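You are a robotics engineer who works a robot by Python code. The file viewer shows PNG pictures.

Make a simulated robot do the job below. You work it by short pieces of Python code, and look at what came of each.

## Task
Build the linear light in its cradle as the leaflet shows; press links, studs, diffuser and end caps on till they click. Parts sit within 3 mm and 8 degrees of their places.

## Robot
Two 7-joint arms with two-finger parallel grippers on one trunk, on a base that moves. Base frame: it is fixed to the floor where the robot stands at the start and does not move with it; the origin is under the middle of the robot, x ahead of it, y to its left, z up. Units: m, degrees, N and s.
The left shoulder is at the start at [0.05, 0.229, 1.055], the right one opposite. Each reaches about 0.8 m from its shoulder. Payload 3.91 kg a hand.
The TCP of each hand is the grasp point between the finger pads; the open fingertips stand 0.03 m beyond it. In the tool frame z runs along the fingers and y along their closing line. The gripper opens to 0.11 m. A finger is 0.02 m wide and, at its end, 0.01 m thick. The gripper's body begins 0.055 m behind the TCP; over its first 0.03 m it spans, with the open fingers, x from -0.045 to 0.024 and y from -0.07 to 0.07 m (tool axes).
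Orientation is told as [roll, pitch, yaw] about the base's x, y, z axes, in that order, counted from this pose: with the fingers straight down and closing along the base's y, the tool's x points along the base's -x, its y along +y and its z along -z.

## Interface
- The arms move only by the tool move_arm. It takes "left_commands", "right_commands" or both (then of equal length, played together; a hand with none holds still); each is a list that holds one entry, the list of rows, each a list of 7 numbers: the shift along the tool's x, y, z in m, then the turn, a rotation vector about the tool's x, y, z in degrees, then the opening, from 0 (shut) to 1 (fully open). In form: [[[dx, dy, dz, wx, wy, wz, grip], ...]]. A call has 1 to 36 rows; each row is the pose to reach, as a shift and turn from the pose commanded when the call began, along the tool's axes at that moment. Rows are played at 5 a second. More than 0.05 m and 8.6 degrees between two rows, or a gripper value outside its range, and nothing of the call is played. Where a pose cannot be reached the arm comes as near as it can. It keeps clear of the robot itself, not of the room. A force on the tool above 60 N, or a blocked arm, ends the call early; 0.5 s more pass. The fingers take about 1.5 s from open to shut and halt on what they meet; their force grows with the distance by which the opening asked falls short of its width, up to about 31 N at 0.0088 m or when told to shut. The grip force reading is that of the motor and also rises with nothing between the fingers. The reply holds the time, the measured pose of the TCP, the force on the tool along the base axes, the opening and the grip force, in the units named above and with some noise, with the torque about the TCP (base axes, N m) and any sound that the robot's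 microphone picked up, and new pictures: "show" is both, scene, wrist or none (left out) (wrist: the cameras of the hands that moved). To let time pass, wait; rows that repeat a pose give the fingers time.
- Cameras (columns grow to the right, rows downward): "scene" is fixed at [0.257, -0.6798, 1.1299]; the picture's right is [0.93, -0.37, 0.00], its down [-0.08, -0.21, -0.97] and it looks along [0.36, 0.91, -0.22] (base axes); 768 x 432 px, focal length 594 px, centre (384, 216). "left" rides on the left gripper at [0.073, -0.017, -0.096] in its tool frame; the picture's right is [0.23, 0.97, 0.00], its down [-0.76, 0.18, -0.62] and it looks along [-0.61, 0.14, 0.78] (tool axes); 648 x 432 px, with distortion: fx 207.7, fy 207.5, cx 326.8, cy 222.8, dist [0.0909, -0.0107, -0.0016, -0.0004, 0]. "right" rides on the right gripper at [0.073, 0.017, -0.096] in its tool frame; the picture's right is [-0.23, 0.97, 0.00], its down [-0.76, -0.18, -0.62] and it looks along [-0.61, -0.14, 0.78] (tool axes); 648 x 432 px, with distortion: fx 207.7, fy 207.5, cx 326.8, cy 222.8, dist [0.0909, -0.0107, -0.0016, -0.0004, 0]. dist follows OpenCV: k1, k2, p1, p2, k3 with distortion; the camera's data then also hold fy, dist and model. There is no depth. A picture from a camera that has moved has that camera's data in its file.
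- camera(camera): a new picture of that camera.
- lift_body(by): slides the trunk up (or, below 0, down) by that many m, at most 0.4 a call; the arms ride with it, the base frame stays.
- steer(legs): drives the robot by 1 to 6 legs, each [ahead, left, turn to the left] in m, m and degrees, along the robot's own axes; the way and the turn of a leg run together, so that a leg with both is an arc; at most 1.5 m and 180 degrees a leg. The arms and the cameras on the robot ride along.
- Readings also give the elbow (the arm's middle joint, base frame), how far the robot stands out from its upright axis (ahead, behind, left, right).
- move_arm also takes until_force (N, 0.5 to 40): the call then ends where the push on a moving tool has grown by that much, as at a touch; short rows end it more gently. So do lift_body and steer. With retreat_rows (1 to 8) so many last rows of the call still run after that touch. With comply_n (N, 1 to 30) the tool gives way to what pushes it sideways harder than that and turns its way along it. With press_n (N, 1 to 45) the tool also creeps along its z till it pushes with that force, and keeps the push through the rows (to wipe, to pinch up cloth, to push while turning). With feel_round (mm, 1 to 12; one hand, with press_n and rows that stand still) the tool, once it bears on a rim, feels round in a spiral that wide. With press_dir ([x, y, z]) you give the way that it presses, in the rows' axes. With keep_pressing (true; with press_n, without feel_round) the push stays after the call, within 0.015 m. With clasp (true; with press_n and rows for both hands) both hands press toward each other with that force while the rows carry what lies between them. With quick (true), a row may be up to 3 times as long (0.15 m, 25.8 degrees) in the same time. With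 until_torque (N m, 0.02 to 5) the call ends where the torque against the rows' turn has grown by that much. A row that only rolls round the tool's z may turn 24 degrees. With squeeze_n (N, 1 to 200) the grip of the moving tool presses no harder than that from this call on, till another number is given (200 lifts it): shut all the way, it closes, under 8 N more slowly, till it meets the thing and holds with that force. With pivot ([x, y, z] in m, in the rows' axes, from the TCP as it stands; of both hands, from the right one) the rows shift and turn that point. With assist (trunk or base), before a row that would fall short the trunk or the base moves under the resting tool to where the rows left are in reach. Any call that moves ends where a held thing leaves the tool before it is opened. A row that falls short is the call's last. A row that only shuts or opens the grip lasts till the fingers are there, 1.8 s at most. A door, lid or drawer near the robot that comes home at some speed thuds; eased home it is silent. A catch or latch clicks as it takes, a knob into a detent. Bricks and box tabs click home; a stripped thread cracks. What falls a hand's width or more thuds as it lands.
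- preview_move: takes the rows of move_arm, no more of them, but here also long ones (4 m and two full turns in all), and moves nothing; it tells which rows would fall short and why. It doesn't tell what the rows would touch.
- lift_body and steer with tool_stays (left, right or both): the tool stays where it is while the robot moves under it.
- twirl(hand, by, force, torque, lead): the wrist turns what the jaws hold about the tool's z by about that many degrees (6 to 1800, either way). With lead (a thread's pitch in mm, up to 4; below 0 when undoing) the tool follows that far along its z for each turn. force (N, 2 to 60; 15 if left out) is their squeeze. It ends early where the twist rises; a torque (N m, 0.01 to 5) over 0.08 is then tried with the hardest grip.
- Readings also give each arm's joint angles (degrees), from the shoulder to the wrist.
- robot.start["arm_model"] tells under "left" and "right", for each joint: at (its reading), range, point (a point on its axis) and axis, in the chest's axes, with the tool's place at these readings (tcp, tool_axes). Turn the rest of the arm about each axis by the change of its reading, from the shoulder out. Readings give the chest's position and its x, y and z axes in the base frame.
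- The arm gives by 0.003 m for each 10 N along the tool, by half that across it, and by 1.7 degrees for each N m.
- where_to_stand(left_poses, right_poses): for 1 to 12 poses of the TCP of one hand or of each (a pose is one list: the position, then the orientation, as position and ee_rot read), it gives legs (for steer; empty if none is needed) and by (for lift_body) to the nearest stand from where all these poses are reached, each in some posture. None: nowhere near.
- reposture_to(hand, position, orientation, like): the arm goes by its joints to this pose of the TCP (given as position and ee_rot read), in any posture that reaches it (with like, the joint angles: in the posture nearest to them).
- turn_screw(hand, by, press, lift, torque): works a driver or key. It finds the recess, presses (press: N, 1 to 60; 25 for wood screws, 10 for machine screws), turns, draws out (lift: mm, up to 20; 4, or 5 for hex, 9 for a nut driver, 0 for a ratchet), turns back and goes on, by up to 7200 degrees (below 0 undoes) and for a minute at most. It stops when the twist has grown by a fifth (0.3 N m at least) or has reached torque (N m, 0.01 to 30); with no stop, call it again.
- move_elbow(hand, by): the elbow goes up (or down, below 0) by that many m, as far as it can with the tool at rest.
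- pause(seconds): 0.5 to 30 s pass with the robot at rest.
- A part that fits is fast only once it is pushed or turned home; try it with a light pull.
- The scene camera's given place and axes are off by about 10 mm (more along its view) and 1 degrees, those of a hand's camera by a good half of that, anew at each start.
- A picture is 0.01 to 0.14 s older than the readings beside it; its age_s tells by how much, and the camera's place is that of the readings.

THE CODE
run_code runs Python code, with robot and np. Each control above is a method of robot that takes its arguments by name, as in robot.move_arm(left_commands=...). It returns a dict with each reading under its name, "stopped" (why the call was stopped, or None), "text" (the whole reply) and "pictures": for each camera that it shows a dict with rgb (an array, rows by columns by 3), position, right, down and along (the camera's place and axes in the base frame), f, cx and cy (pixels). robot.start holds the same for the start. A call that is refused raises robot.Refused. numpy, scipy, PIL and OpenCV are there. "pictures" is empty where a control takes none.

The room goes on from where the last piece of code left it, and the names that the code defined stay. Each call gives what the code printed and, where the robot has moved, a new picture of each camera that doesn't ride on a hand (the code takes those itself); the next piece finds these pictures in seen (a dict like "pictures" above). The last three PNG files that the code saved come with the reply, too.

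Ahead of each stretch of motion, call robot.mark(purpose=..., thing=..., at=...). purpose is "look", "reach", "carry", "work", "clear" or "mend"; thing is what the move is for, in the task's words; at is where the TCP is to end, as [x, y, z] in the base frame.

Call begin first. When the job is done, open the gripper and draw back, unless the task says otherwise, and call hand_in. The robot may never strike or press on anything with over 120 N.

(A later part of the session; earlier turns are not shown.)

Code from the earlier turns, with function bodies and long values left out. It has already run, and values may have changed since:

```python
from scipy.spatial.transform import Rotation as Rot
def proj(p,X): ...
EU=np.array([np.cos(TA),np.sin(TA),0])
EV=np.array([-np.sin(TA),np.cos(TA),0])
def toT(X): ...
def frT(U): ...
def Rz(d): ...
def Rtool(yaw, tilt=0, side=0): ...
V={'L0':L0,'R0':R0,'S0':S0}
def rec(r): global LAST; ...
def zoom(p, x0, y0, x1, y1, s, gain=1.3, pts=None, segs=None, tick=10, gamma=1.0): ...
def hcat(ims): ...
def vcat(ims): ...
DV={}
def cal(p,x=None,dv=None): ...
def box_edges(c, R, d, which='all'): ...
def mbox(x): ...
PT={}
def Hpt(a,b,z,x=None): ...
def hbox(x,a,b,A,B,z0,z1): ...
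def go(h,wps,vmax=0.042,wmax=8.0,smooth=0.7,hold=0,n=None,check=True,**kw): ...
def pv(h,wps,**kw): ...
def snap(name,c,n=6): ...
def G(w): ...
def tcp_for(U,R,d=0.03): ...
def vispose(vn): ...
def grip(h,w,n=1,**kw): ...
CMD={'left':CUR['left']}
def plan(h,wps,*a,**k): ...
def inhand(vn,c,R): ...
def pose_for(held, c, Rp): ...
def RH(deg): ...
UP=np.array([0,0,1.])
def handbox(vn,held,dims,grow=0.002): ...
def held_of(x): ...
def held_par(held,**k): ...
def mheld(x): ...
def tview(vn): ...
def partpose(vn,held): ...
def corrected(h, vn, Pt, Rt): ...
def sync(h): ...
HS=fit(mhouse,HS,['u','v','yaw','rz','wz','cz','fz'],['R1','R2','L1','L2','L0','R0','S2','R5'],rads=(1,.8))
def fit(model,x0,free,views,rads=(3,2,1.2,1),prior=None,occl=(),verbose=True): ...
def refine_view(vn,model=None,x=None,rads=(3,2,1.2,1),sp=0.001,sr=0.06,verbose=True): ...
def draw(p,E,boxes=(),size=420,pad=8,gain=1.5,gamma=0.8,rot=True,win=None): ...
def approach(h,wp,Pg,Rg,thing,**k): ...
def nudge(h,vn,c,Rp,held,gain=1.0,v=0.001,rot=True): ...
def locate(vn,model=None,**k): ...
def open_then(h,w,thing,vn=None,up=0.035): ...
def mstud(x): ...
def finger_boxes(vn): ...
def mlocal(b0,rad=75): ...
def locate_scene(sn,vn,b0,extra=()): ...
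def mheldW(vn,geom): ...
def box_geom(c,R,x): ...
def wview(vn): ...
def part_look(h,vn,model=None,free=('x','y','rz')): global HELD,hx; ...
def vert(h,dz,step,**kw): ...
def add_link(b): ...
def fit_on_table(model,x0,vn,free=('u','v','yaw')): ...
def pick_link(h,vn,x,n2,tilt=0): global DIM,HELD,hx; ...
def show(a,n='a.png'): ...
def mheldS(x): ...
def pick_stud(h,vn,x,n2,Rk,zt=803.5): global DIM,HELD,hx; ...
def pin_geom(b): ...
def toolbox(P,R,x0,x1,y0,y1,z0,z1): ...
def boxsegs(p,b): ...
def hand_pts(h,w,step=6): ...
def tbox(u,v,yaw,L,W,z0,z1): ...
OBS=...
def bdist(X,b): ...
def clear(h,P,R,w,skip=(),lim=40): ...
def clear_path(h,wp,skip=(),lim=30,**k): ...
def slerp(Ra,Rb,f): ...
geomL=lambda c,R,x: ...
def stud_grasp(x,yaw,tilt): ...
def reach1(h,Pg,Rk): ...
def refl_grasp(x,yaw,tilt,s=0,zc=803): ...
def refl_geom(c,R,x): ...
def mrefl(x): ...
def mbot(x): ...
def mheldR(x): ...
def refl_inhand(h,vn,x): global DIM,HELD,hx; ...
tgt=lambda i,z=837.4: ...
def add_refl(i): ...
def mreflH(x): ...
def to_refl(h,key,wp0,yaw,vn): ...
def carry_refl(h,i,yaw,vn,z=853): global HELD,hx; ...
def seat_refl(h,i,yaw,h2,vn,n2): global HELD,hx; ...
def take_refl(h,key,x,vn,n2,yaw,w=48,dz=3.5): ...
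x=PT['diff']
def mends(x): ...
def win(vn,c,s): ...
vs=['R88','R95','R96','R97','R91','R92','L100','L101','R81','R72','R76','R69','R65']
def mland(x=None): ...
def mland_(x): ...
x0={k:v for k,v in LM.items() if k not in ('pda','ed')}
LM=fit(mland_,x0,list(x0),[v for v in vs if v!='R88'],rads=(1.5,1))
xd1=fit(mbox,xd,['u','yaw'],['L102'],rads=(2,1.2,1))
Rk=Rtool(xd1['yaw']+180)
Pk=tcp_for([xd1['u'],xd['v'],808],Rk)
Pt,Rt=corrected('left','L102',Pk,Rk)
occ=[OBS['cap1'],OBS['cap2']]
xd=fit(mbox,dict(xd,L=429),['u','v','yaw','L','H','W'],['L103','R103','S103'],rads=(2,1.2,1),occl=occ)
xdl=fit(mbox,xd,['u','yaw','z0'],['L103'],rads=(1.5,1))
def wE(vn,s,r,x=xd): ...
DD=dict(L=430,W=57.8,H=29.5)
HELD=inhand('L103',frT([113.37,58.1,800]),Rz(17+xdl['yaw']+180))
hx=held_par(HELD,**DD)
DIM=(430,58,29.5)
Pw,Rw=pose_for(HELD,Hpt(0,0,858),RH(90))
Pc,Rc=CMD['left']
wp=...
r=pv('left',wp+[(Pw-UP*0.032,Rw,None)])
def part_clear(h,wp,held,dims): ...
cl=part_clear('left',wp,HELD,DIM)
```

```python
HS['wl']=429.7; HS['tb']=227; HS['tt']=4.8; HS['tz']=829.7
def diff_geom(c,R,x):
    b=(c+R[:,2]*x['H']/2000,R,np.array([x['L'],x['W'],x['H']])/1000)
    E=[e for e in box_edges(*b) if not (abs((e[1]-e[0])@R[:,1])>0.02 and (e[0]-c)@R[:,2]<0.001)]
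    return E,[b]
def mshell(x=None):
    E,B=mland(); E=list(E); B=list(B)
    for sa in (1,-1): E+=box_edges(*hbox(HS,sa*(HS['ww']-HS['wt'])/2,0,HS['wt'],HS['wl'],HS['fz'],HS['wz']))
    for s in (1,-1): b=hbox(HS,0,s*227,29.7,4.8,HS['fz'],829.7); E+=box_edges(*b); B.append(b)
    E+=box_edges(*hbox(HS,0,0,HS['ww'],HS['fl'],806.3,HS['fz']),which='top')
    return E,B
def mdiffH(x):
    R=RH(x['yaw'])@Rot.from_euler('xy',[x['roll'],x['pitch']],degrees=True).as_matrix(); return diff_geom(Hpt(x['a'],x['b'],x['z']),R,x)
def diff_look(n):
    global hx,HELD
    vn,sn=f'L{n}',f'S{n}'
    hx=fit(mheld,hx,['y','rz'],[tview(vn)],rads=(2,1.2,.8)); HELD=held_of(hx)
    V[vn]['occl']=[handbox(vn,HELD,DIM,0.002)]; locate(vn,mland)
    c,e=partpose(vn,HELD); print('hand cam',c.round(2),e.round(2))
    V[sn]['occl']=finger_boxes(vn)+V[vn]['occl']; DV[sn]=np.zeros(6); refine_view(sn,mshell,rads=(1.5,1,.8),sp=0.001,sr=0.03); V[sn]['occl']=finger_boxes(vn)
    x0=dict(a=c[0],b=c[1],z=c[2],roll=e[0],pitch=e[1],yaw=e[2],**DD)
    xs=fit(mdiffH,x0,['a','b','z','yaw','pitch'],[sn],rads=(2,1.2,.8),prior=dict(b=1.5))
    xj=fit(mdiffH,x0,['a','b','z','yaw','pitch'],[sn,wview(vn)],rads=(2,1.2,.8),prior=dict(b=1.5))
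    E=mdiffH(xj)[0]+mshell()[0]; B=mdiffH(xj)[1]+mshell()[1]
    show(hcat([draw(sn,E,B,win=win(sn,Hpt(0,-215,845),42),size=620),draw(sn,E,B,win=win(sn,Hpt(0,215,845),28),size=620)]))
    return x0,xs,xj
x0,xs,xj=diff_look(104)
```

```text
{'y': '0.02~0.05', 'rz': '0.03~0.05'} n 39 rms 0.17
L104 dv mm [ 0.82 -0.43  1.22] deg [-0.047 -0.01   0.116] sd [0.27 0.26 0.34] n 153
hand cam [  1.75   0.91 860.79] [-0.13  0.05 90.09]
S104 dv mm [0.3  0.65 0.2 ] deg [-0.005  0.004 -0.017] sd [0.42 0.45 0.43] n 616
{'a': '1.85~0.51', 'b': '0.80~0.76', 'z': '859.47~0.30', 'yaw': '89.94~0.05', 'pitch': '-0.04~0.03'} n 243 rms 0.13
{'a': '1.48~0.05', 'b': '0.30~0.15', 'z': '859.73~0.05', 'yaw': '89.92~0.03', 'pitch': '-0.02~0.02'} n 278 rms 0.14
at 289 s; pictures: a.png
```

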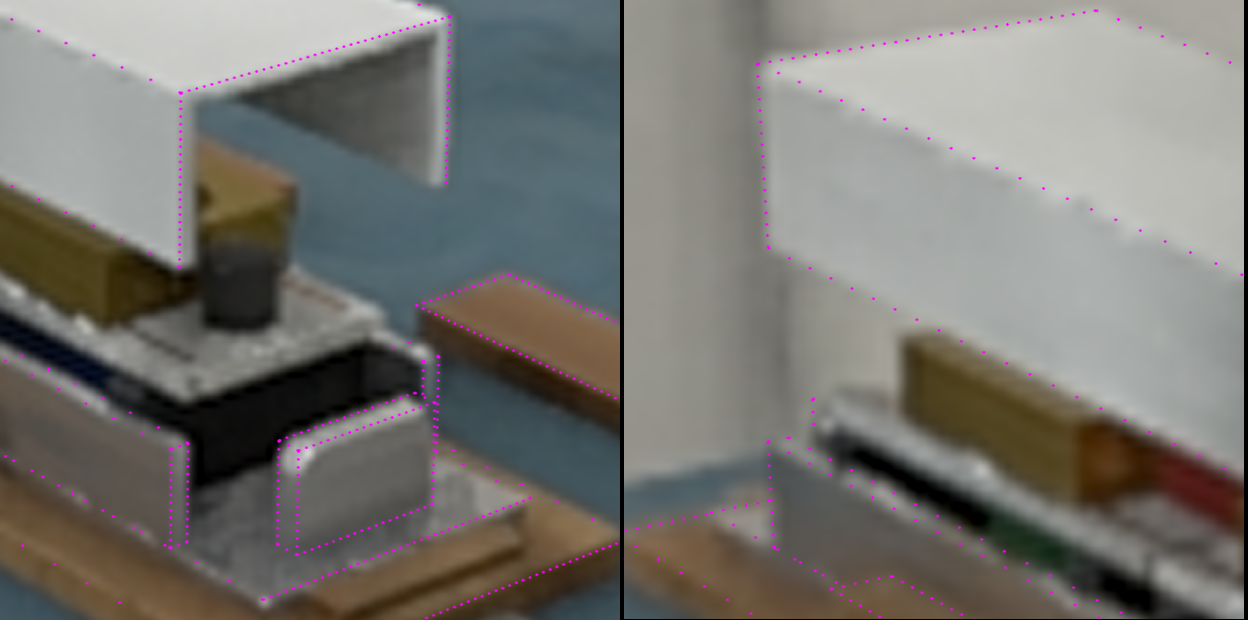

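```python
def set_held_from(vn,x):
    global HELD,hx
    R=RH(x['yaw'])@Rot.from_euler('xy',[x['roll'],x['pitch']],degrees=True).as_matrix(); return inhand(vn,Hpt(x['a'],x['b'],x['z']),R)
Hd=set_held_from('L104',xj)
Pn,Rn=nudge('left','L104',Hpt(0,0,833.5),RH(90),Hd,0.9,rot=False); mid=Pn.copy(); mid[2]=CMD['left'][0][2]-0.006
r=go('left',[(mid,Rn,None,0.003),(Pn+UP*0.006,Rn,None,0.005),(Pn,Rn,None,0.003)],smooth=0.4,until_force=5)
snap('L105','left'); snap('S105','scene')
x0,xs,xj=diff_look(105)
```

```text
t=291.1 stop=None left T=[-131.3  -14.7  869.1] rpy=[-0.05 -0.09 90.72] F=[-0.6, -0.6, -0.4] tq=[-0.04, -0.05, 0.0] open=0.0572 gf=31.1 q=[87.2, 17.0, -105.1, 113.2, -99.0, 76.6, 6.3]
   | left joints allow a turn about the tool's z of: [180.0, -170.0]
   err vs cmd mm [-1.9  3.   2. ] deg [ 0.06  0.   -0.14]
{'y': '0.02~0.05', 'rz': '0.04~0.05'} n 39 rms 0.17
L105 dv mm [ 2.49 -1.22  0.86] deg [-0.063 -0.029  0.027] sd [0.22 0.22 0.24] n 163
hand cam [ -1.24   1.2  834.43] [ 0.05  0.01 89.97]
S105 dv mm [0.47 0.75 0.24] deg [-0.01   0.008 -0.014] sd [0.42 0.46 0.43] n 556
{'a': '-1.05~0.58', 'b': '1.14~0.85', 'z': '832.96~0.38', 'yaw': '89.93~0.07', 'pitch': '-0.03~0.04'} n 233 rms 0.14
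{'a': '-1.58~0.05', 'b': '0.37~0.17', 'z': '833.36~0.05', 'yaw': '89.88~0.03', 'pitch': '-0.00~0.02'} n 268 rms 0.15
at 291 s; pictures: scene, a.png
```

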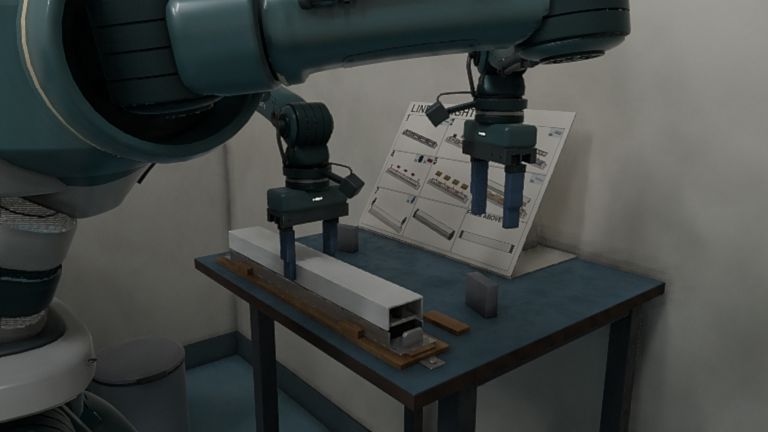

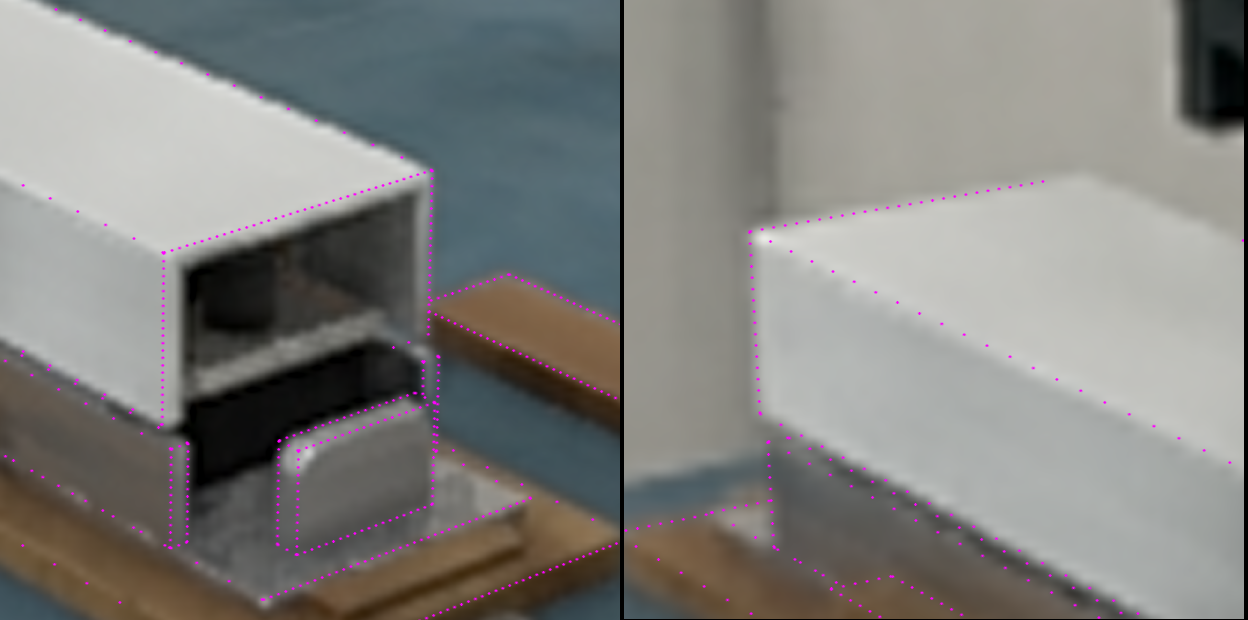

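```python
xm=dict(xj,a=-1.4,b=0.7)
Hd=set_held_from('L105',xm)
Pn,Rn=nudge('left','L105',Hpt(0,0,831.8),RH(90),Hd,0.75,rot=False)
r=go('left',[(Pn,Rn,None,0.001)],until_force=5)
snap('L106','left'); snap('S106','scene')
x0,xs,xj=diff_look(106)
```

```text
t=291.9 stop=None left T=[-131.   -15.3  867.2] rpy=[-0.12 -0.1  90.76] F=[0.8, 0.5, -0.7] tq=[-0.04, -0.03, 0.01] open=0.0572 gf=30.3 q=[87.0, 16.8, -105.2, 112.9, -99.1, 76.5, 6.2]
   | left joints allow a turn about the tool's z of: [170.0, -170.0]
   err vs cmd mm [-2.6  2.9  1.6] deg [ 0.06 -0.07 -0.1 ]
{'y': '0.02~0.05', 'rz': '0.03~0.05'} n 39 rms 0.17
L106 dv mm [ 2.28 -1.4   1.07] deg [-0.027 -0.024  0.024] sd [0.21 0.21 0.24] n 164
hand cam [ -0.35   0.49 832.88] [-0.05 -0.04 90.03]
S106 dv mm [0.41 0.6  0.29] deg [-0.003  0.011 -0.014] sd [0.42 0.47 0.43] n 496
{'a': '0.35~0.49', 'b': '0.93~0.76', 'z': '831.13~0.33', 'yaw': '90.03~0.05', 'pitch': '-0.13~0.04'} n 232 rms 0.14
{'a': '-0.67~0.04', 'b': '-0.67~0.15', 'z': '831.84~0.05', 'yaw': '89.94~0.03', 'pitch': '-0.07~0.02'} n 268 rms 0.15
at 292 s; pictures: scene, a.png
```

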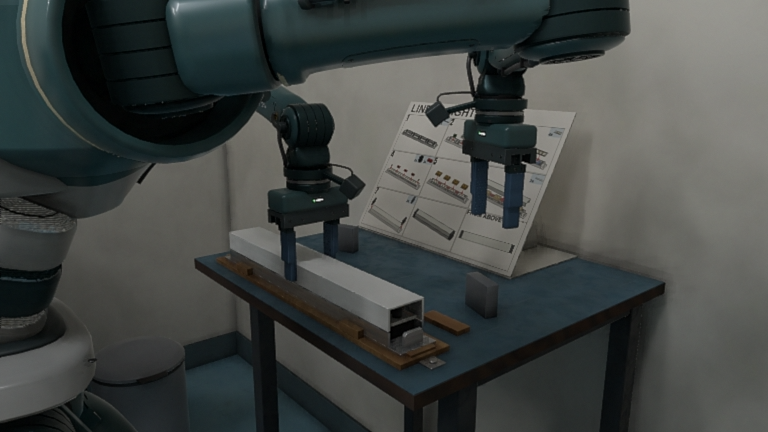

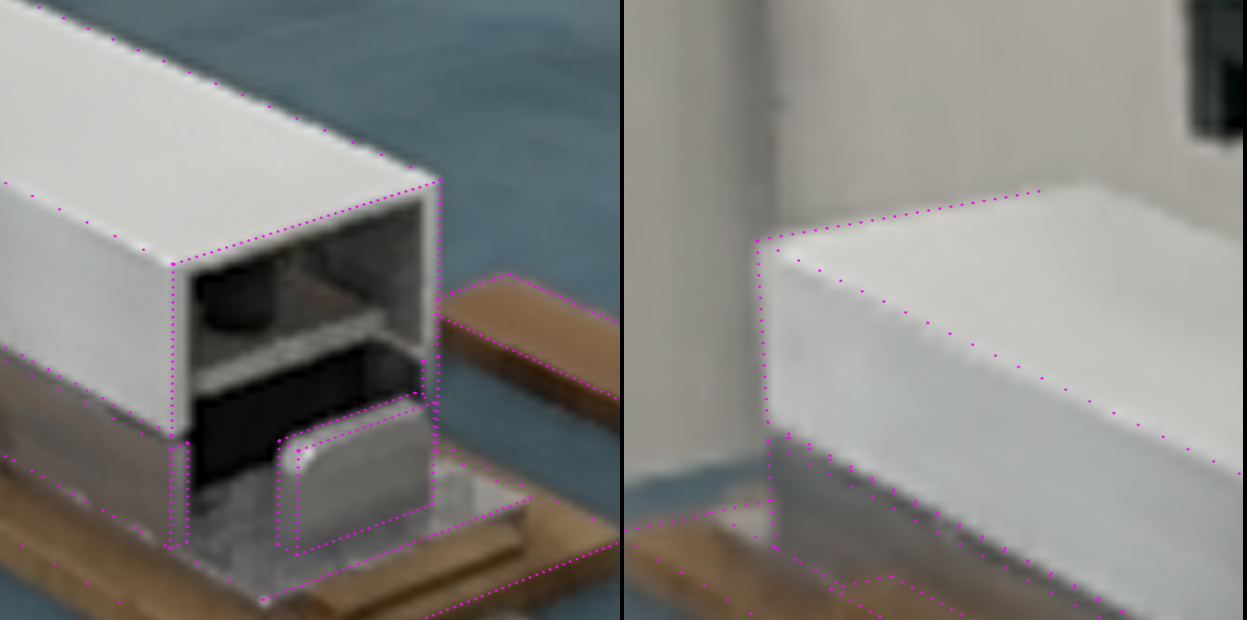

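```python
robot.mark(purpose='work',thing='diffuser',at=list(CMD['left'][0]-UP*0.003))
r=vert('left',-0.008,0.001,until_force=12)
snap('L107','left'); snap('S107','scene')
x0,xs,xj=diff_look(107)
```

```text
t=293.9 stop=stopped in row 7 (left hand): the force on the tool changed by as much as was asked; the commanded pose now lies on the row's line, as far along as the tool got left T=[-129.8  -15.4  865.3] rpy=[-0.23 -0.03 90.8 ] F=[-2.0, 3.2, 0.6] tq=[0.02, -0.12, -0.01] open=0.0572 gf=30.3 q=[86.8, 16.9, -105.4, 112.8, -99.6, 76.3, 6.2]
   | left joints allow a turn about the tool's z of: [180.0, -170.0]
   | heard: snap
   | stopped in row 7 (left hand): the force on the tool changed by as much as was asked; the commanded pose now lies on the row's line, as far along as the tool got
   err vs cmd mm [-1.5  2.8  7.7] deg [-0.   -0.18 -0.06]
{'y': '0.02~0.05', 'rz': '0.03~0.05'} n 39 rms 0.17
L107 dv mm [ 0.96 -0.74  0.99] deg [-0.032 -0.041 -0.053] sd [0.2  0.18 0.1 ] n 182
hand cam [ -0.03   1.03 830.51] [-0.19  0.07 90.01]
S107 dv mm [0.4  0.58 0.19] deg [ 0.018  0.017 -0.025] sd [0.42 0.46 0.43] n 491
{'a': '0.71~0.52', 'b': '1.44~0.79', 'z': '828.99~0.34', 'yaw': '90.05~0.05', 'pitch': '-0.10~0.04'} n 229 rms 0.14
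{'a': '-0.29~0.04', 'b': '-0.16~0.16', 'z': '829.71~0.05', 'yaw': '89.93~0.03', 'pitch': '-0.03~0.02'} n 266 rms 0.15
at 294 s; pictures: scene, a.png
```

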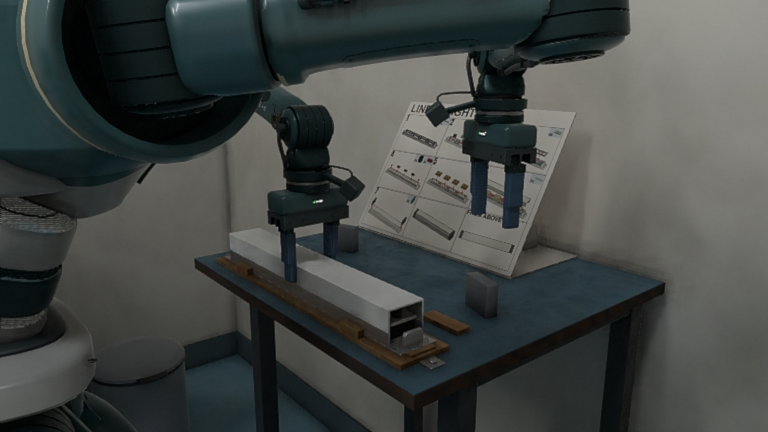

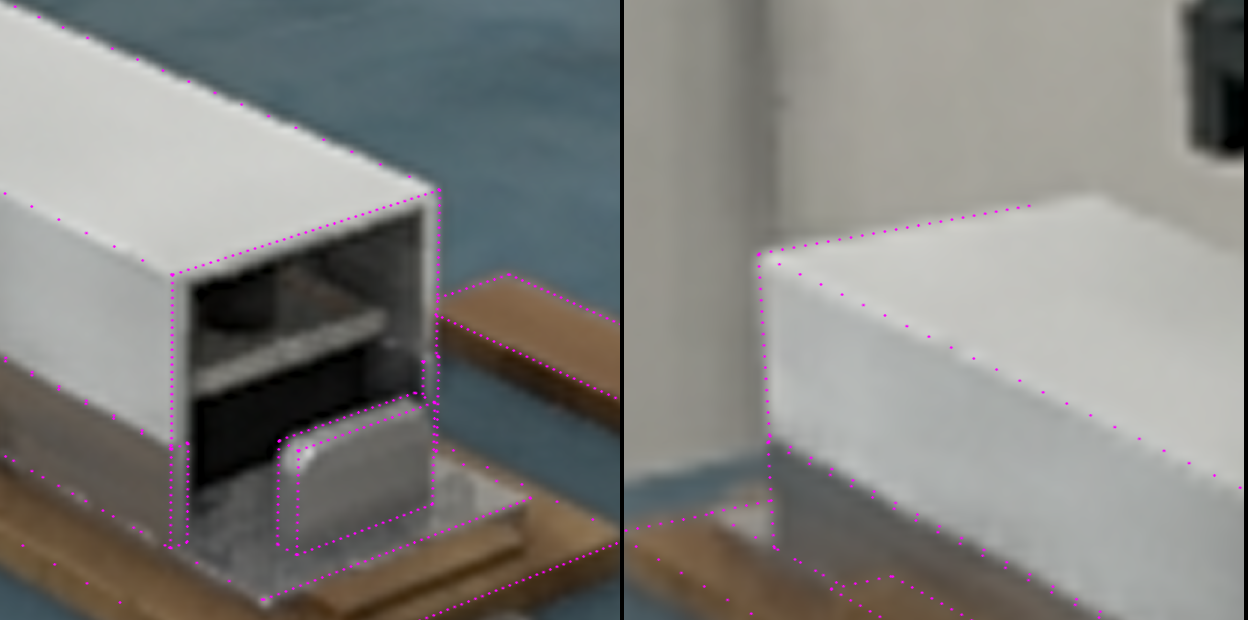

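```python
r=vert('left',0.0025,0.0005,until_force=2.0)
snap('L108','left'); snap('S108','scene')
x0,xs,xj=diff_look(108)
for k in ('cap1','cap2'):
    q=PT[k]
    for vn in (('L102','L103','L98') if k=='cap1' else ('R103','R104')):
        try: print(k,vn,end=' '); fit(mbox,dict(q,z0=800),['u','v','yaw'],[vn],rads=(3,2,1))
        except Exception as e: print(e)
capfit=fit(mbox,dict(PT['cap2'],z0=800),['u','v','yaw','L','W','H'],['R103','S108','R67','R68'],rads=(3,2,1))
```

```text
t=295.3 stop=stopped in row 5 (left hand): the force on the tool changed by as much as was asked; the commanded pose now lies on the row's line, as far along as the tool got left T=[-129.8  -15.4  865.3] rpy=[-0.23 -0.03 90.8 ] F=[-2.3, 4.0, 1.1] tq=[0.0, -0.1, 0.03] open=0.0572 gf=30.6 q=[86.8, 16.9, -105.4, 112.8, -99.6, 76.3, 6.2]
   | left joints allow a turn about the tool's z of: [170.0, -170.0]
   | stopped in row 5 (left hand): the force on the tool changed by as much as was asked; the commanded pose now lies on the row's line, as far along as the tool got
   err vs cmd mm [ 0.  -0.  -2.5] deg [ 0.  0. -0.]
{'y': '0.03~0.05', 'rz': '0.03~0.05'} n 39 rms 0.16
L108 dv mm [ 1.01 -0.78  0.99] deg [-0.02  -0.03  -0.053] sd [0.19 0.18 0.1 ] n 182
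hand cam [ -0.     1.03 830.53] [-0.18  0.06 90.01]
S108 dv mm [0.31 0.4  0.37] deg [ 0.002  0.011 -0.011] sd [0.42 0.47 0.44] n 490
{'a': '0.43~0.52', 'b': '1.13~0.78', 'z': '829.06~0.34', 'yaw': '90.04~0.06', 'pitch': '-0.07~0.04'} n 231 rms 0.14
{'a': '-0.32~0.04', 'b': '-0.05~0.16', 'z': '829.61~0.05', 'yaw': '89.95~0.03', 'pitch': '-0.02~0.02'} n 266 rms 0.15
cap1 L102 {'u': '48.56~0.98', 'v': '156.96~0.40', 'yaw': '-68.52~2.09'} n 64 rms 0.21
cap1 L103 {'u': '47.94~1.36', 'v': '156.60~0.69', 'yaw': '-69.29~2.93'} n 17 rms 0.06
cap1 L98 {'u': '48.87~0.03', 'v': '156.82~0.03', 'yaw': '-70.48~0.10'} n 110 rms 0.17
cap2 R103 {'u': '37.65~0.05', 'v': '-204.54~0.07', 'yaw': '-107.04~0.17'} n 154 rms 0.12
cap2 R104 {'u': '37.38~0.05', 'v': '-203.24~0.07', 'yaw': '-106.82~0.16'} n 156 rms 0.13
{'u': '36.59~0.04', 'v': '-204.30~0.04', 'yaw': '-107.19~0.09', 'L': '57.25~0.10', 'W': '18.29~0.06', 'H': '49.21~0.13'} n 466 rms 0.18
at 295 s; pictures: scene, a.png
```

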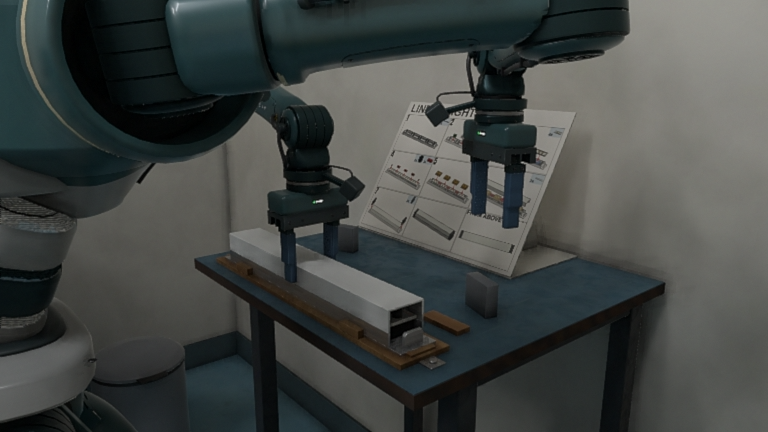

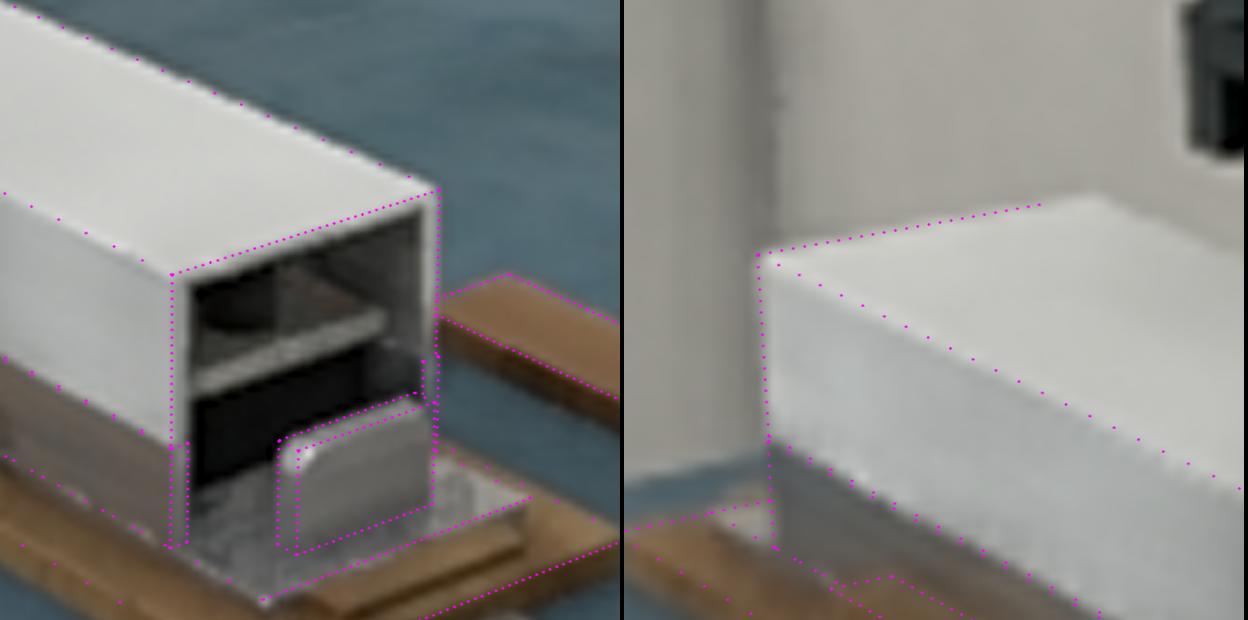

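```python
wp=open_then('left',70,'diffuser','L108',up=0.045); print(LAST['left_wrist_force'])
OBS['lamp']=hbox(HS,0,0,58.5,430,800,859)
def cap_grasp(x,zt=829.5,off=3.5):
    Rk=Rtool(x['yaw']+90); return tcp_for([x['u'],x['v'],zt],Rk)-Rk[:,0]*off/1000,Rk
x=dict(PT['cap1'],u=48.3,v=156.9,z0=800); Pg,Rk=cap_grasp(x); Pc,Rc=CMD['left']
wp+=[(Pc+UP*0.055+EU*0.015+EV*0.015,slerp(Rc,Rk,.08),None),(Pg+UP*0.055-EU*0.01-EV*0.01,Rk,G(70)),(Pg+UP*0.045,Rk,None,0.02),(Pg+UP*0.028,Rk,None,0.006)]
cl=clear_path('left',wp+[(Pg,Rk,None)],skip=('table',)); print(cl); assert min(cl.values())>4
approach('left',wp,Pg,Rk,'end cap'); snap('L109','left'); snap('S109','scene')
xc=fit(mbox,x,['u','v','yaw','L','W','H'],['L109'],rads=(3,2,1.2,1),prior=dict(L=1,W=1,H=1))
xc=fit_on_table(mbox,dict(x,L=57.7,W=19.7,H=48),'L109')
show(hcat([draw('L109',*mbox(xc)),np.clip(V['L109']['rgb'][::-1,::-1]*1.4,0,255).astype(np.uint8)]))
cc=lambda vn,k,s:(lambda q:zoom(cal(vn),q[0]-s,q[1]-s,q[0]+s,q[1]+s,150/s,gain=2,tick=0)[::(1 if vn[0]=='S' else -1),::(1 if vn[0]=='S' else -1)])(proj(cal(vn),np.array([frT([PT[k]['u'],PT[k]['v'],824])]))[0])
show(hcat([cc('L102','cap1',40),cc('L104','cap1',50),cc('R84','cap2',60),cc('R81','cap2',40),cc('S109','cap2',35)]),'b.png')
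```

```text
t=296.3 stop=None left T=[-129.9  -15.3  865.3] rpy=[-0.25 -0.02 90.79] F=[-0.5, 1.0, -0.5] tq=[0.0, 0.04, 0.0] open=0.0697 gf=0.0 q=[86.8, 16.9, -105.4, 112.9, -99.6, 76.3, 6.2]
   | left_mean force: [-0.39, -0.02, -0.24]
   | right_mean force: [-0.18, 0.14, 0.02]
   | left joints allow a turn about the tool's z of: [180.0, -170.0]
   err vs cmd mm [-1.6  1.  -0.6] deg [ 0.05 -0.02  0.  ]
[-0.5, 1.0, -0.5]
{'lamp': 5.3, 'cap1': 6.1}
18 every row is in reach
t=300.3 stop=None left T=[ 51.2 156.4 886.2] rpy=[-0.15  0.41 19.85] F=[-0.4, 0.0, -0.1] tq=[0.02, 0.0, -0.01] open=0.0697 gf=0.0 q=[89.7, 34.2, -102.7, 84.1, -88.5, 77.2, -112.6]
   | left joints allow a turn about the tool's z of: [60.0, -280.0]
   err vs cmd mm [-0.4 -1.7 -1.3] deg [-0.28  0.33  0.22]
{'u': '47.47~0.20', 'v': '156.84~0.14', 'yaw': '-70.09~0.17', 'L': '57.01~0.24', 'W': '19.51~0.11', 'H': '47.56~0.41'} n 216 rms 0.1
{'u': '47.78~0.13', 'v': '157.10~0.10', 'yaw': '-70.15~0.17', 'z0': '798.89~0.24'} n 216 rms 0.13
at 300 s; pictures: scene, a.png, b.png
```

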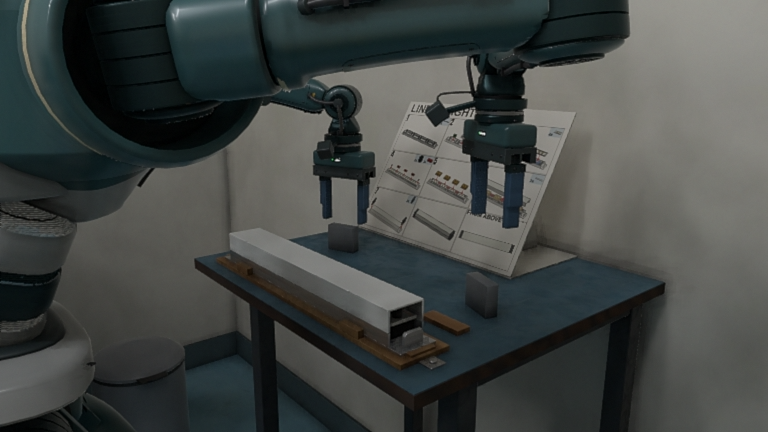

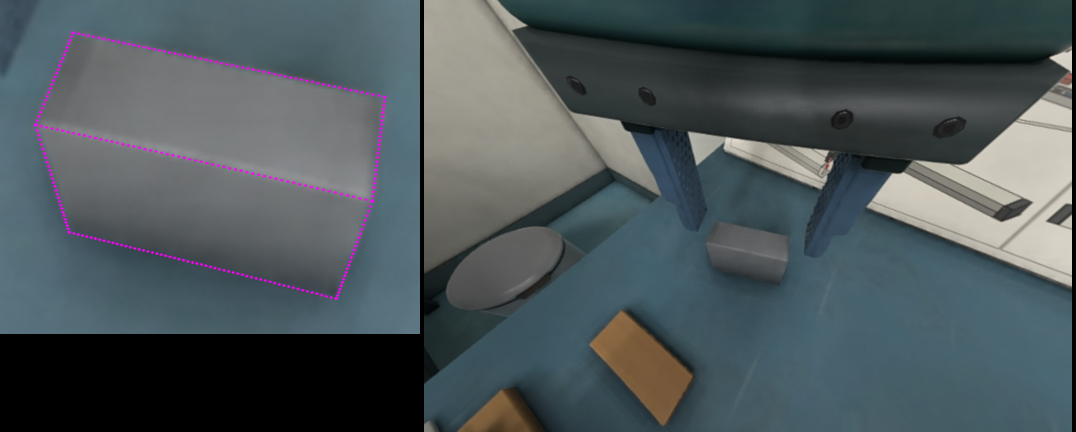

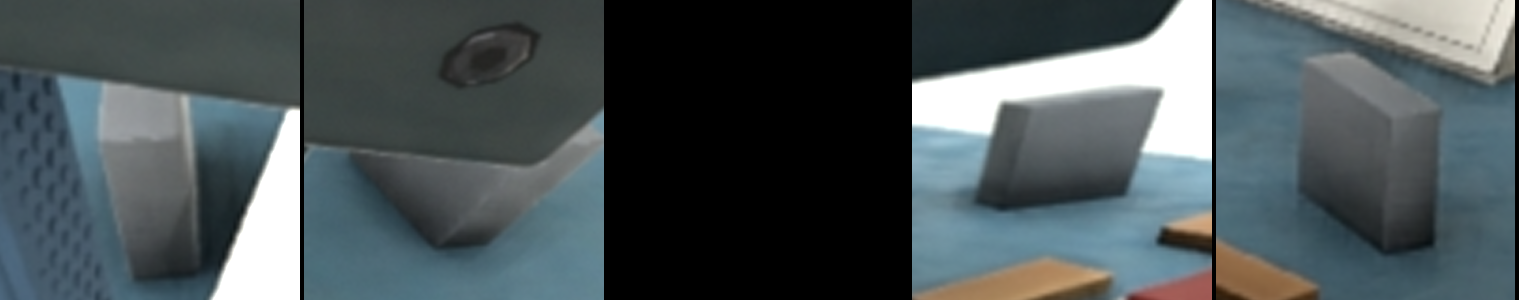

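```python
CD=dict(L=57.6,W=19.7,H=47.8)
def take_cap(h,key,xc,vn,n2):
    global HELD,hx,DIM
    Pk,Rk=cap_grasp(xc,zt=xc['z0']+30); Pt,Rt=corrected(h,vn,Pk,Rk)
    go(h,[(Pt,Rt,G(67))],vmax=0.007); grip(h,0,squeeze_n=200); assert abs(LAST[h+'_opening']-0.0572)<0.002
    snap(n2,h); sn='S'+n2[1:]; snap(sn,'scene'); V[sn]['occl']=finger_boxes(n2)
    x2=fit_on_table(mbox,dict(xc,**CD),n2)
    # part frame: x along its thickness, y along its width (as the tool)
    HELD=inhand(n2,frT([x2['u'],x2['v'],x2['z0']]),Rz(17+x2['yaw']+90)); hx=held_par(HELD,L=CD['W'],W=CD['L'],H=CD['H']); print({k:round(float(hx[k]),2) for k in ('x','y','z','rx','ry','rz')})
    DIM=(20,58,48); P,R=vispose(n2); CMD[h]=(P+UP*(800-x2['z0'])/1000,R); OBS.pop(key)
    show(hcat([draw(n2,*mbox(x2)),draw(sn,*mbox(x2),pad=14)])); return x2
x2=take_cap('left','cap1',xc,'L109','L110')
Pw,Rw=pose_for(HELD,Hpt(0,228.5,836),RH(90)); Pc,Rc=CMD['left']
wp=[(Pc+UP*0.02,Rc,None,0.015),(np.r_[(0.8*Pc+0.2*Pw)[:2],Pw[2]+0.02],slerp(Rc,Rw,.15),None),(Pw+UP*0.035+EV*0.014+EU*0.01,Rw,None),(Pw+UP*0.02+EV*0.004,Rw,None,0.015),(Pw,Rw,None,0.005)]
r=pv('left',wp+[(Pw-UP*0.027,Rw,None)]); print(part_clear('left',wp,HELD,DIM),clear_path('left',wp))
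```

```text
t=301.8 stop=None left T=[ 51.1 159.3 860.8] rpy=[ 0.27 -0.18 19.75] F=[0.1, -0.5, -0.4] tq=[0.0, -0.01, -0.05] open=0.0677 gf=0.0 q=[87.2, 33.7, -103.8, 83.0, -90.8, 74.7, -112.6]
   | left joints allow a turn about the tool's z of: [50.0, -280.0]
   err vs cmd mm [-1.2 -0.7  0.9] deg [0.02 0.25 0.14]
t=302.8 stop=None left T=[ 51.1 159.4 860.9] rpy=[ 0.29 -0.19 19.75] F=[-0.2, 0.4, 0.4] tq=[0.02, 0.0, 0.02] open=0.0569 gf=31.1 q=[87.2, 33.6, -103.8, 83.0, -90.8, 74.7, -112.6]
   | left_mean force: [0.12, -0.01, 0.16]
   | right_mean force: [0.0, 0.3, 0.08]
   | left joints allow a turn about the tool's z of: [50.0, -280.0]
   err vs cmd mm [-1.1 -0.6  0.9] deg [0.03 0.25 0.14]
{'u': '47.76~0.10', 'v': '157.49~0.07', 'yaw': '-70.43~0.20', 'z0': '799.89~0.17'} n 219 rms 0.15
{'x': 3.23, 'y': -0.07, 'z': 61.12, 'rx': 0.28, 'ry': 0.18, 'rz': 0.15}
18 every row is in reach
{'table': 5.0, 'lamp': 3.5} {'lamp': 10.4}
at 303 s; pictures: scene, a.png
```

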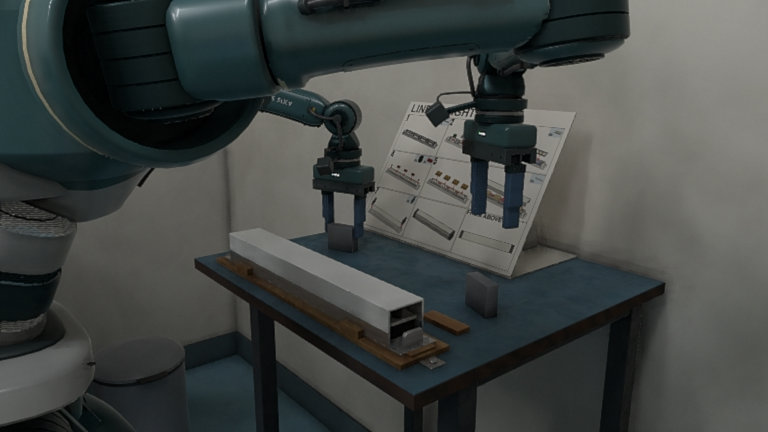

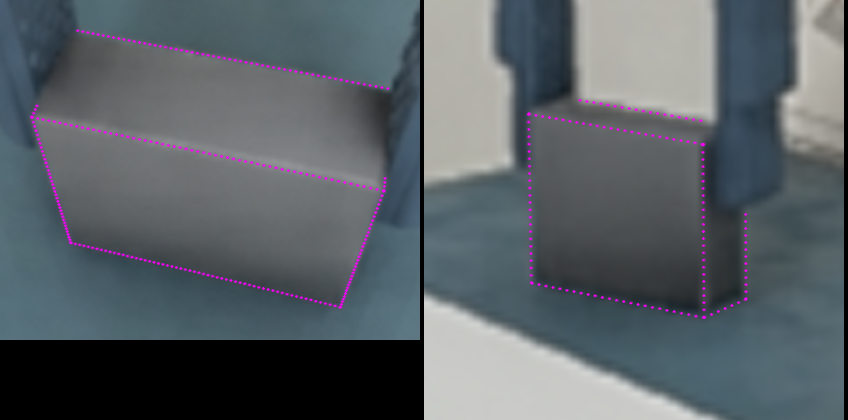

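```python
Pw,Rw=pose_for(HELD,Hpt(0,229.5,837),RH(90))
wp=[(Pc+UP*0.02,Rc,None,0.015),(np.r_[(0.8*Pc+0.2*Pw)[:2],Pw[2]+0.02],slerp(Rc,Rw,.15),None),(Pw+UP*0.035+EV*0.014+EU*0.01,Rw,None),(Pw+UP*0.02+EV*0.004,Rw,None,0.015),(Pw,Rw,None,0.005)]
robot.mark(purpose='carry',thing='end cap',at=list(Pw-UP*0.025))
go('left',wp)
def mlamp(x=None):
    E,B=mshell(); e,b=diff_geom(Hpt(0,0,829.4),RH(90),DD); return E+e,B+b
geomB=lambda c,R,x:(lambda b:(box_edges(*b),[b]))((c+R[:,2]*x['H']/2000,R,np.array([x['L'],x['W'],x['H']])/1000))
def cap_look(h,n,s):
    global hx,HELD
    vn=h[0].upper()+str(n); sn=f'S{n}'; snap(vn,h); snap(sn,'scene')
    tv=tview(vn); P,R=vispose(vn); lb=hbox(HS,0,0,59,433,800,860.5); tv_occ=[(R.T@(lb[0]-P),R.T@lb[1],lb[2])]
    hx=fit(mheld,hx,['x','y','rz'],[tv],rads=(2,1.2,.8),occl=tv_occ); HELD=held_of(hx)
    V[vn]['occl']=[handbox(vn,HELD,DIM,0.003)]; locate(vn,mlamp)
    c,e=partpose(vn,HELD); print('hand cam',c.round(2),e.round(2))
    V[sn]['occl']=finger_boxes(vn)+V[vn]['occl']; DV[sn]=np.zeros(6); refine_view(sn,mlamp,rads=(1.5,1,.8),sp=0.001,sr=0.03,verbose=False); V[sn]['occl']=finger_boxes(vn)
    h2=fit(mheldW(vn,geomB),hx,['x','y','z','rz','ry'],[wview(vn),sn],rads=(1.5,1,.8),occl=[lb],prior=dict(ry=1.0)); c2,e2=partpose(vn,held_of(h2)); print('joint',c2.round(2),e2.round(2))
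    E,B=mheldW(vn,geomB)(h2); E2,B2=mlamp()
    show(hcat([draw(wview(vn),E+E2,B+B2,win=win(vn,Hpt(0,s*222,860),95),size=600),draw(sn,E+E2,B+B2,win=win(sn,Hpt(0,s*227,845),32 if s>0 else 50),size=600)]))
    return c,e,h2
c,e,h2=cap_look('left',111,1)
```

```text
t=306.7 stop=None left T=[-130.5  218.2  895.5] rpy=[ 0.22 -0.16 91.01] F=[-0.9, 0.0, -0.4] tq=[-0.02, 0.01, 0.01] open=0.0569 gf=30.7 q=[90.4, 64.5, -105.1, 128.8, -99.1, 78.7, -26.0]
   | left joints allow a turn about the tool's z of: [140.0, -200.0]
   err vs cmd mm [ 0.5  2.  -2.6] deg [-0.02 -0.06  0.1 ]
{'x': '3.41~0.06', 'y': '-0.02~0.07', 'rz': '0.71~0.17'} n 187 rms 0.14
L111 dv mm [ 1.41 -1.73  0.7 ] deg [ 0.106 -0.228  0.1  ] sd [0.14 0.18 0.09] n 312
hand cam [  1.64 229.93 835.16] [-0.28 -0.11 89.64]
{'x': '4.97~0.34', 'y': '-0.09~0.07', 'z': '60.41~0.14', 'rz': '0.46~0.19', 'ry': '1.52~0.41'} n 222 rms 0.13
joint [  1.71 228.37 835.86] [-0.28  1.23 89.9 ]
at 307 s; pictures: scene, a.png
```

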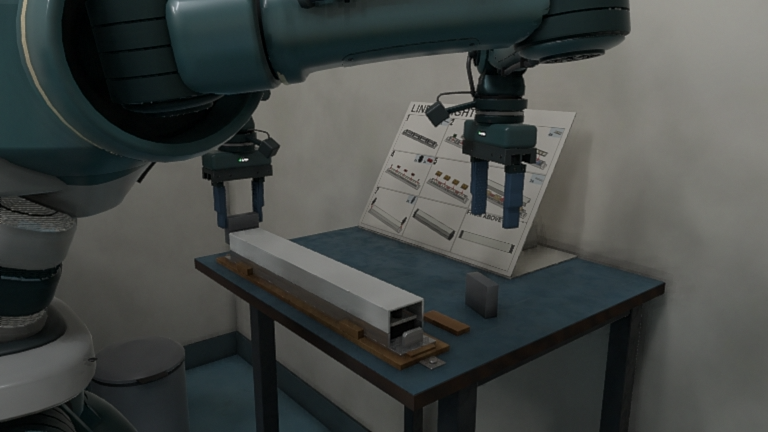

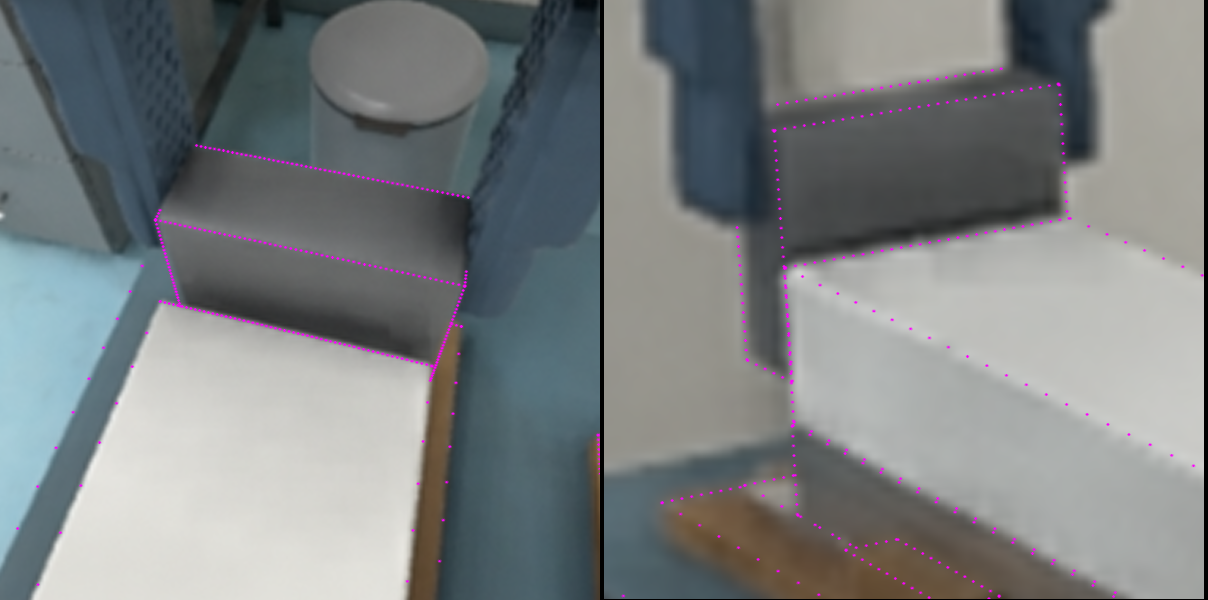

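```python
hx=dict(hx,rz=0.4,x=3.55,z=60.9); HELD=held_of(hx)
Pn,Rn=nudge('left','L111',Hpt(0,227,833),RH(90),HELD,0.8)
r=go('left',[(Pn,Rn,None,0.0012)],until_force=4)
c,e,h2=cap_look('left',112,1)
```

```text
t=308.0 stop=None left T=[-130.5  217.   893.3] rpy=[ 0.59  0.13 91.  ] F=[-1.0, -1.0, -0.4] tq=[-0.03, 0.01, 0.01] open=0.0569 gf=30.4 q=[90.0, 64.3, -105.2, 128.4, -98.9, 78.3, -26.2]
   | left joints allow a turn about the tool's z of: [140.0, -200.0]
   err vs cmd mm [ 1.6  2.9 -2.4] deg [-0.23  0.08  0.06]
{'x': '3.59~0.06', 'y': '0.02~0.07', 'rz': '0.72~0.17'} n 179 rms 0.13
L112 dv mm [ 1.5  -0.76  1.23] deg [ 0.15  -0.29   0.146] sd [0.14 0.18 0.09] n 321
hand cam [  1.43 228.27 833.09] [ 0.07  0.24 89.63]
{'x': '4.79~0.34', 'y': '-0.00~0.07', 'z': '60.94~0.14', 'rz': '0.23~0.20', 'ry': '1.70~0.40'} n 215 rms 0.13
joint [  1.46 227.07 833.06] [ 0.07  1.75 90.12]
at 308 s; pictures: scene, a.png
```

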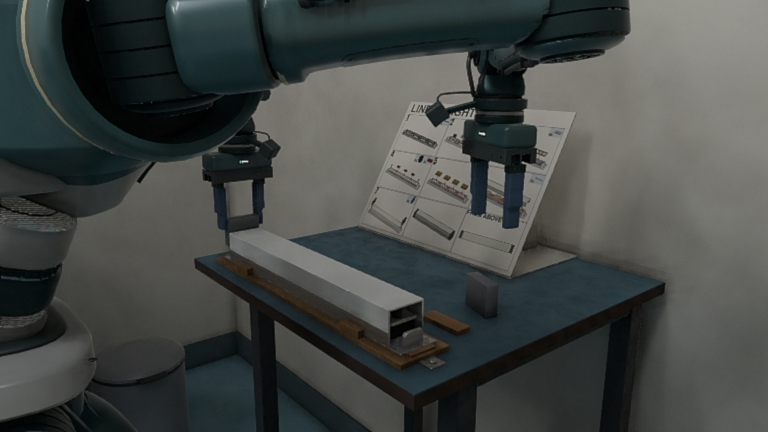

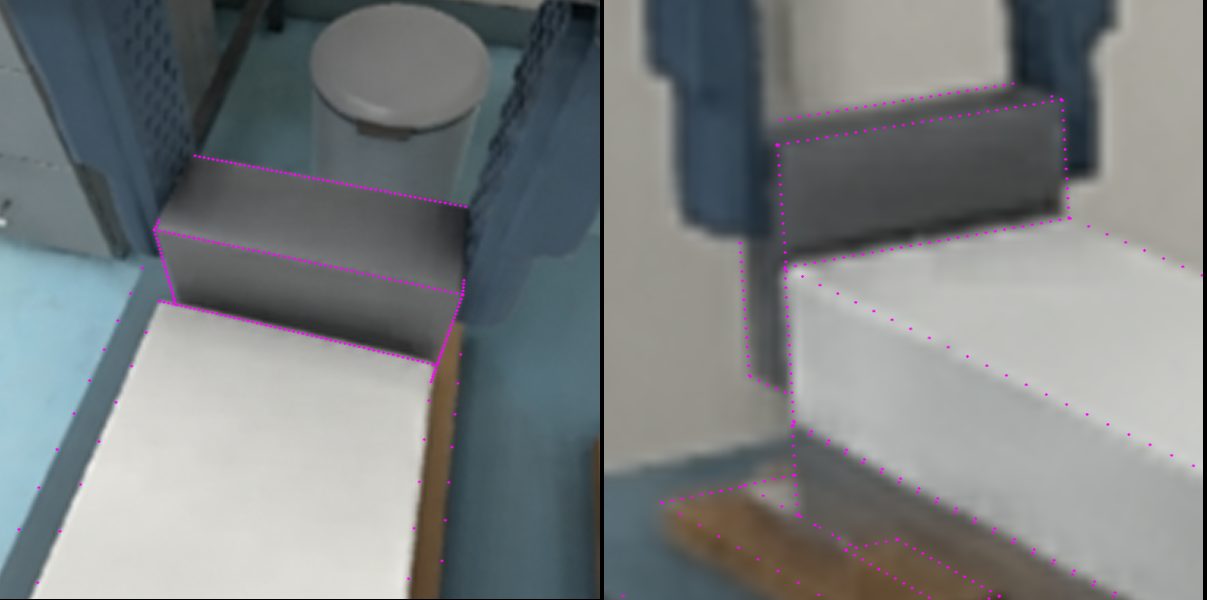

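```python
Pn,Rn=nudge('left','L112',Hpt(0,227.3,831.5),RH(90),HELD,0.9,rot=False)
r=go('left',[(Pn,Rn,None,0.001)],until_force=4)
c,e,h2=cap_look('left',113,1)
```

```text
t=309.1 stop=None left T=[-133.3  215.2  891.6] rpy=[ 0.48  0.19 91.02] F=[0.4, 0.2, -1.4] tq=[-0.01, 0.0, 0.0] open=0.0569 gf=30.9 q=[89.8, 64.4, -105.3, 128.9, -99.3, 78.2, -25.7]
   | left joints allow a turn about the tool's z of: [140.0, -200.0]
   err vs cmd mm [ 0.1  2.  -2.6] deg [-0.28 -0.03  0.08]
{'x': '3.35~0.06', 'y': '0.08~0.07', 'rz': '1.08~0.17'} n 176 rms 0.16
L113 dv mm [ 1.51 -1.14  1.52] deg [ 0.108 -0.175  0.064] sd [0.13 0.17 0.09] n 323
hand cam [ -1.34 227.18 831.77] [ 0.01  0.31 89.27]
{'x': '3.86~0.36', 'y': '-0.09~0.07', 'z': '60.45~0.16', 'rz': '0.95~0.18', 'ry': '0.33~0.43'} n 219 rms 0.16
joint [ -1.16 226.67 832.22] [ 0.01  0.46 89.39]
at 309 s; pictures: scene, a.png
```

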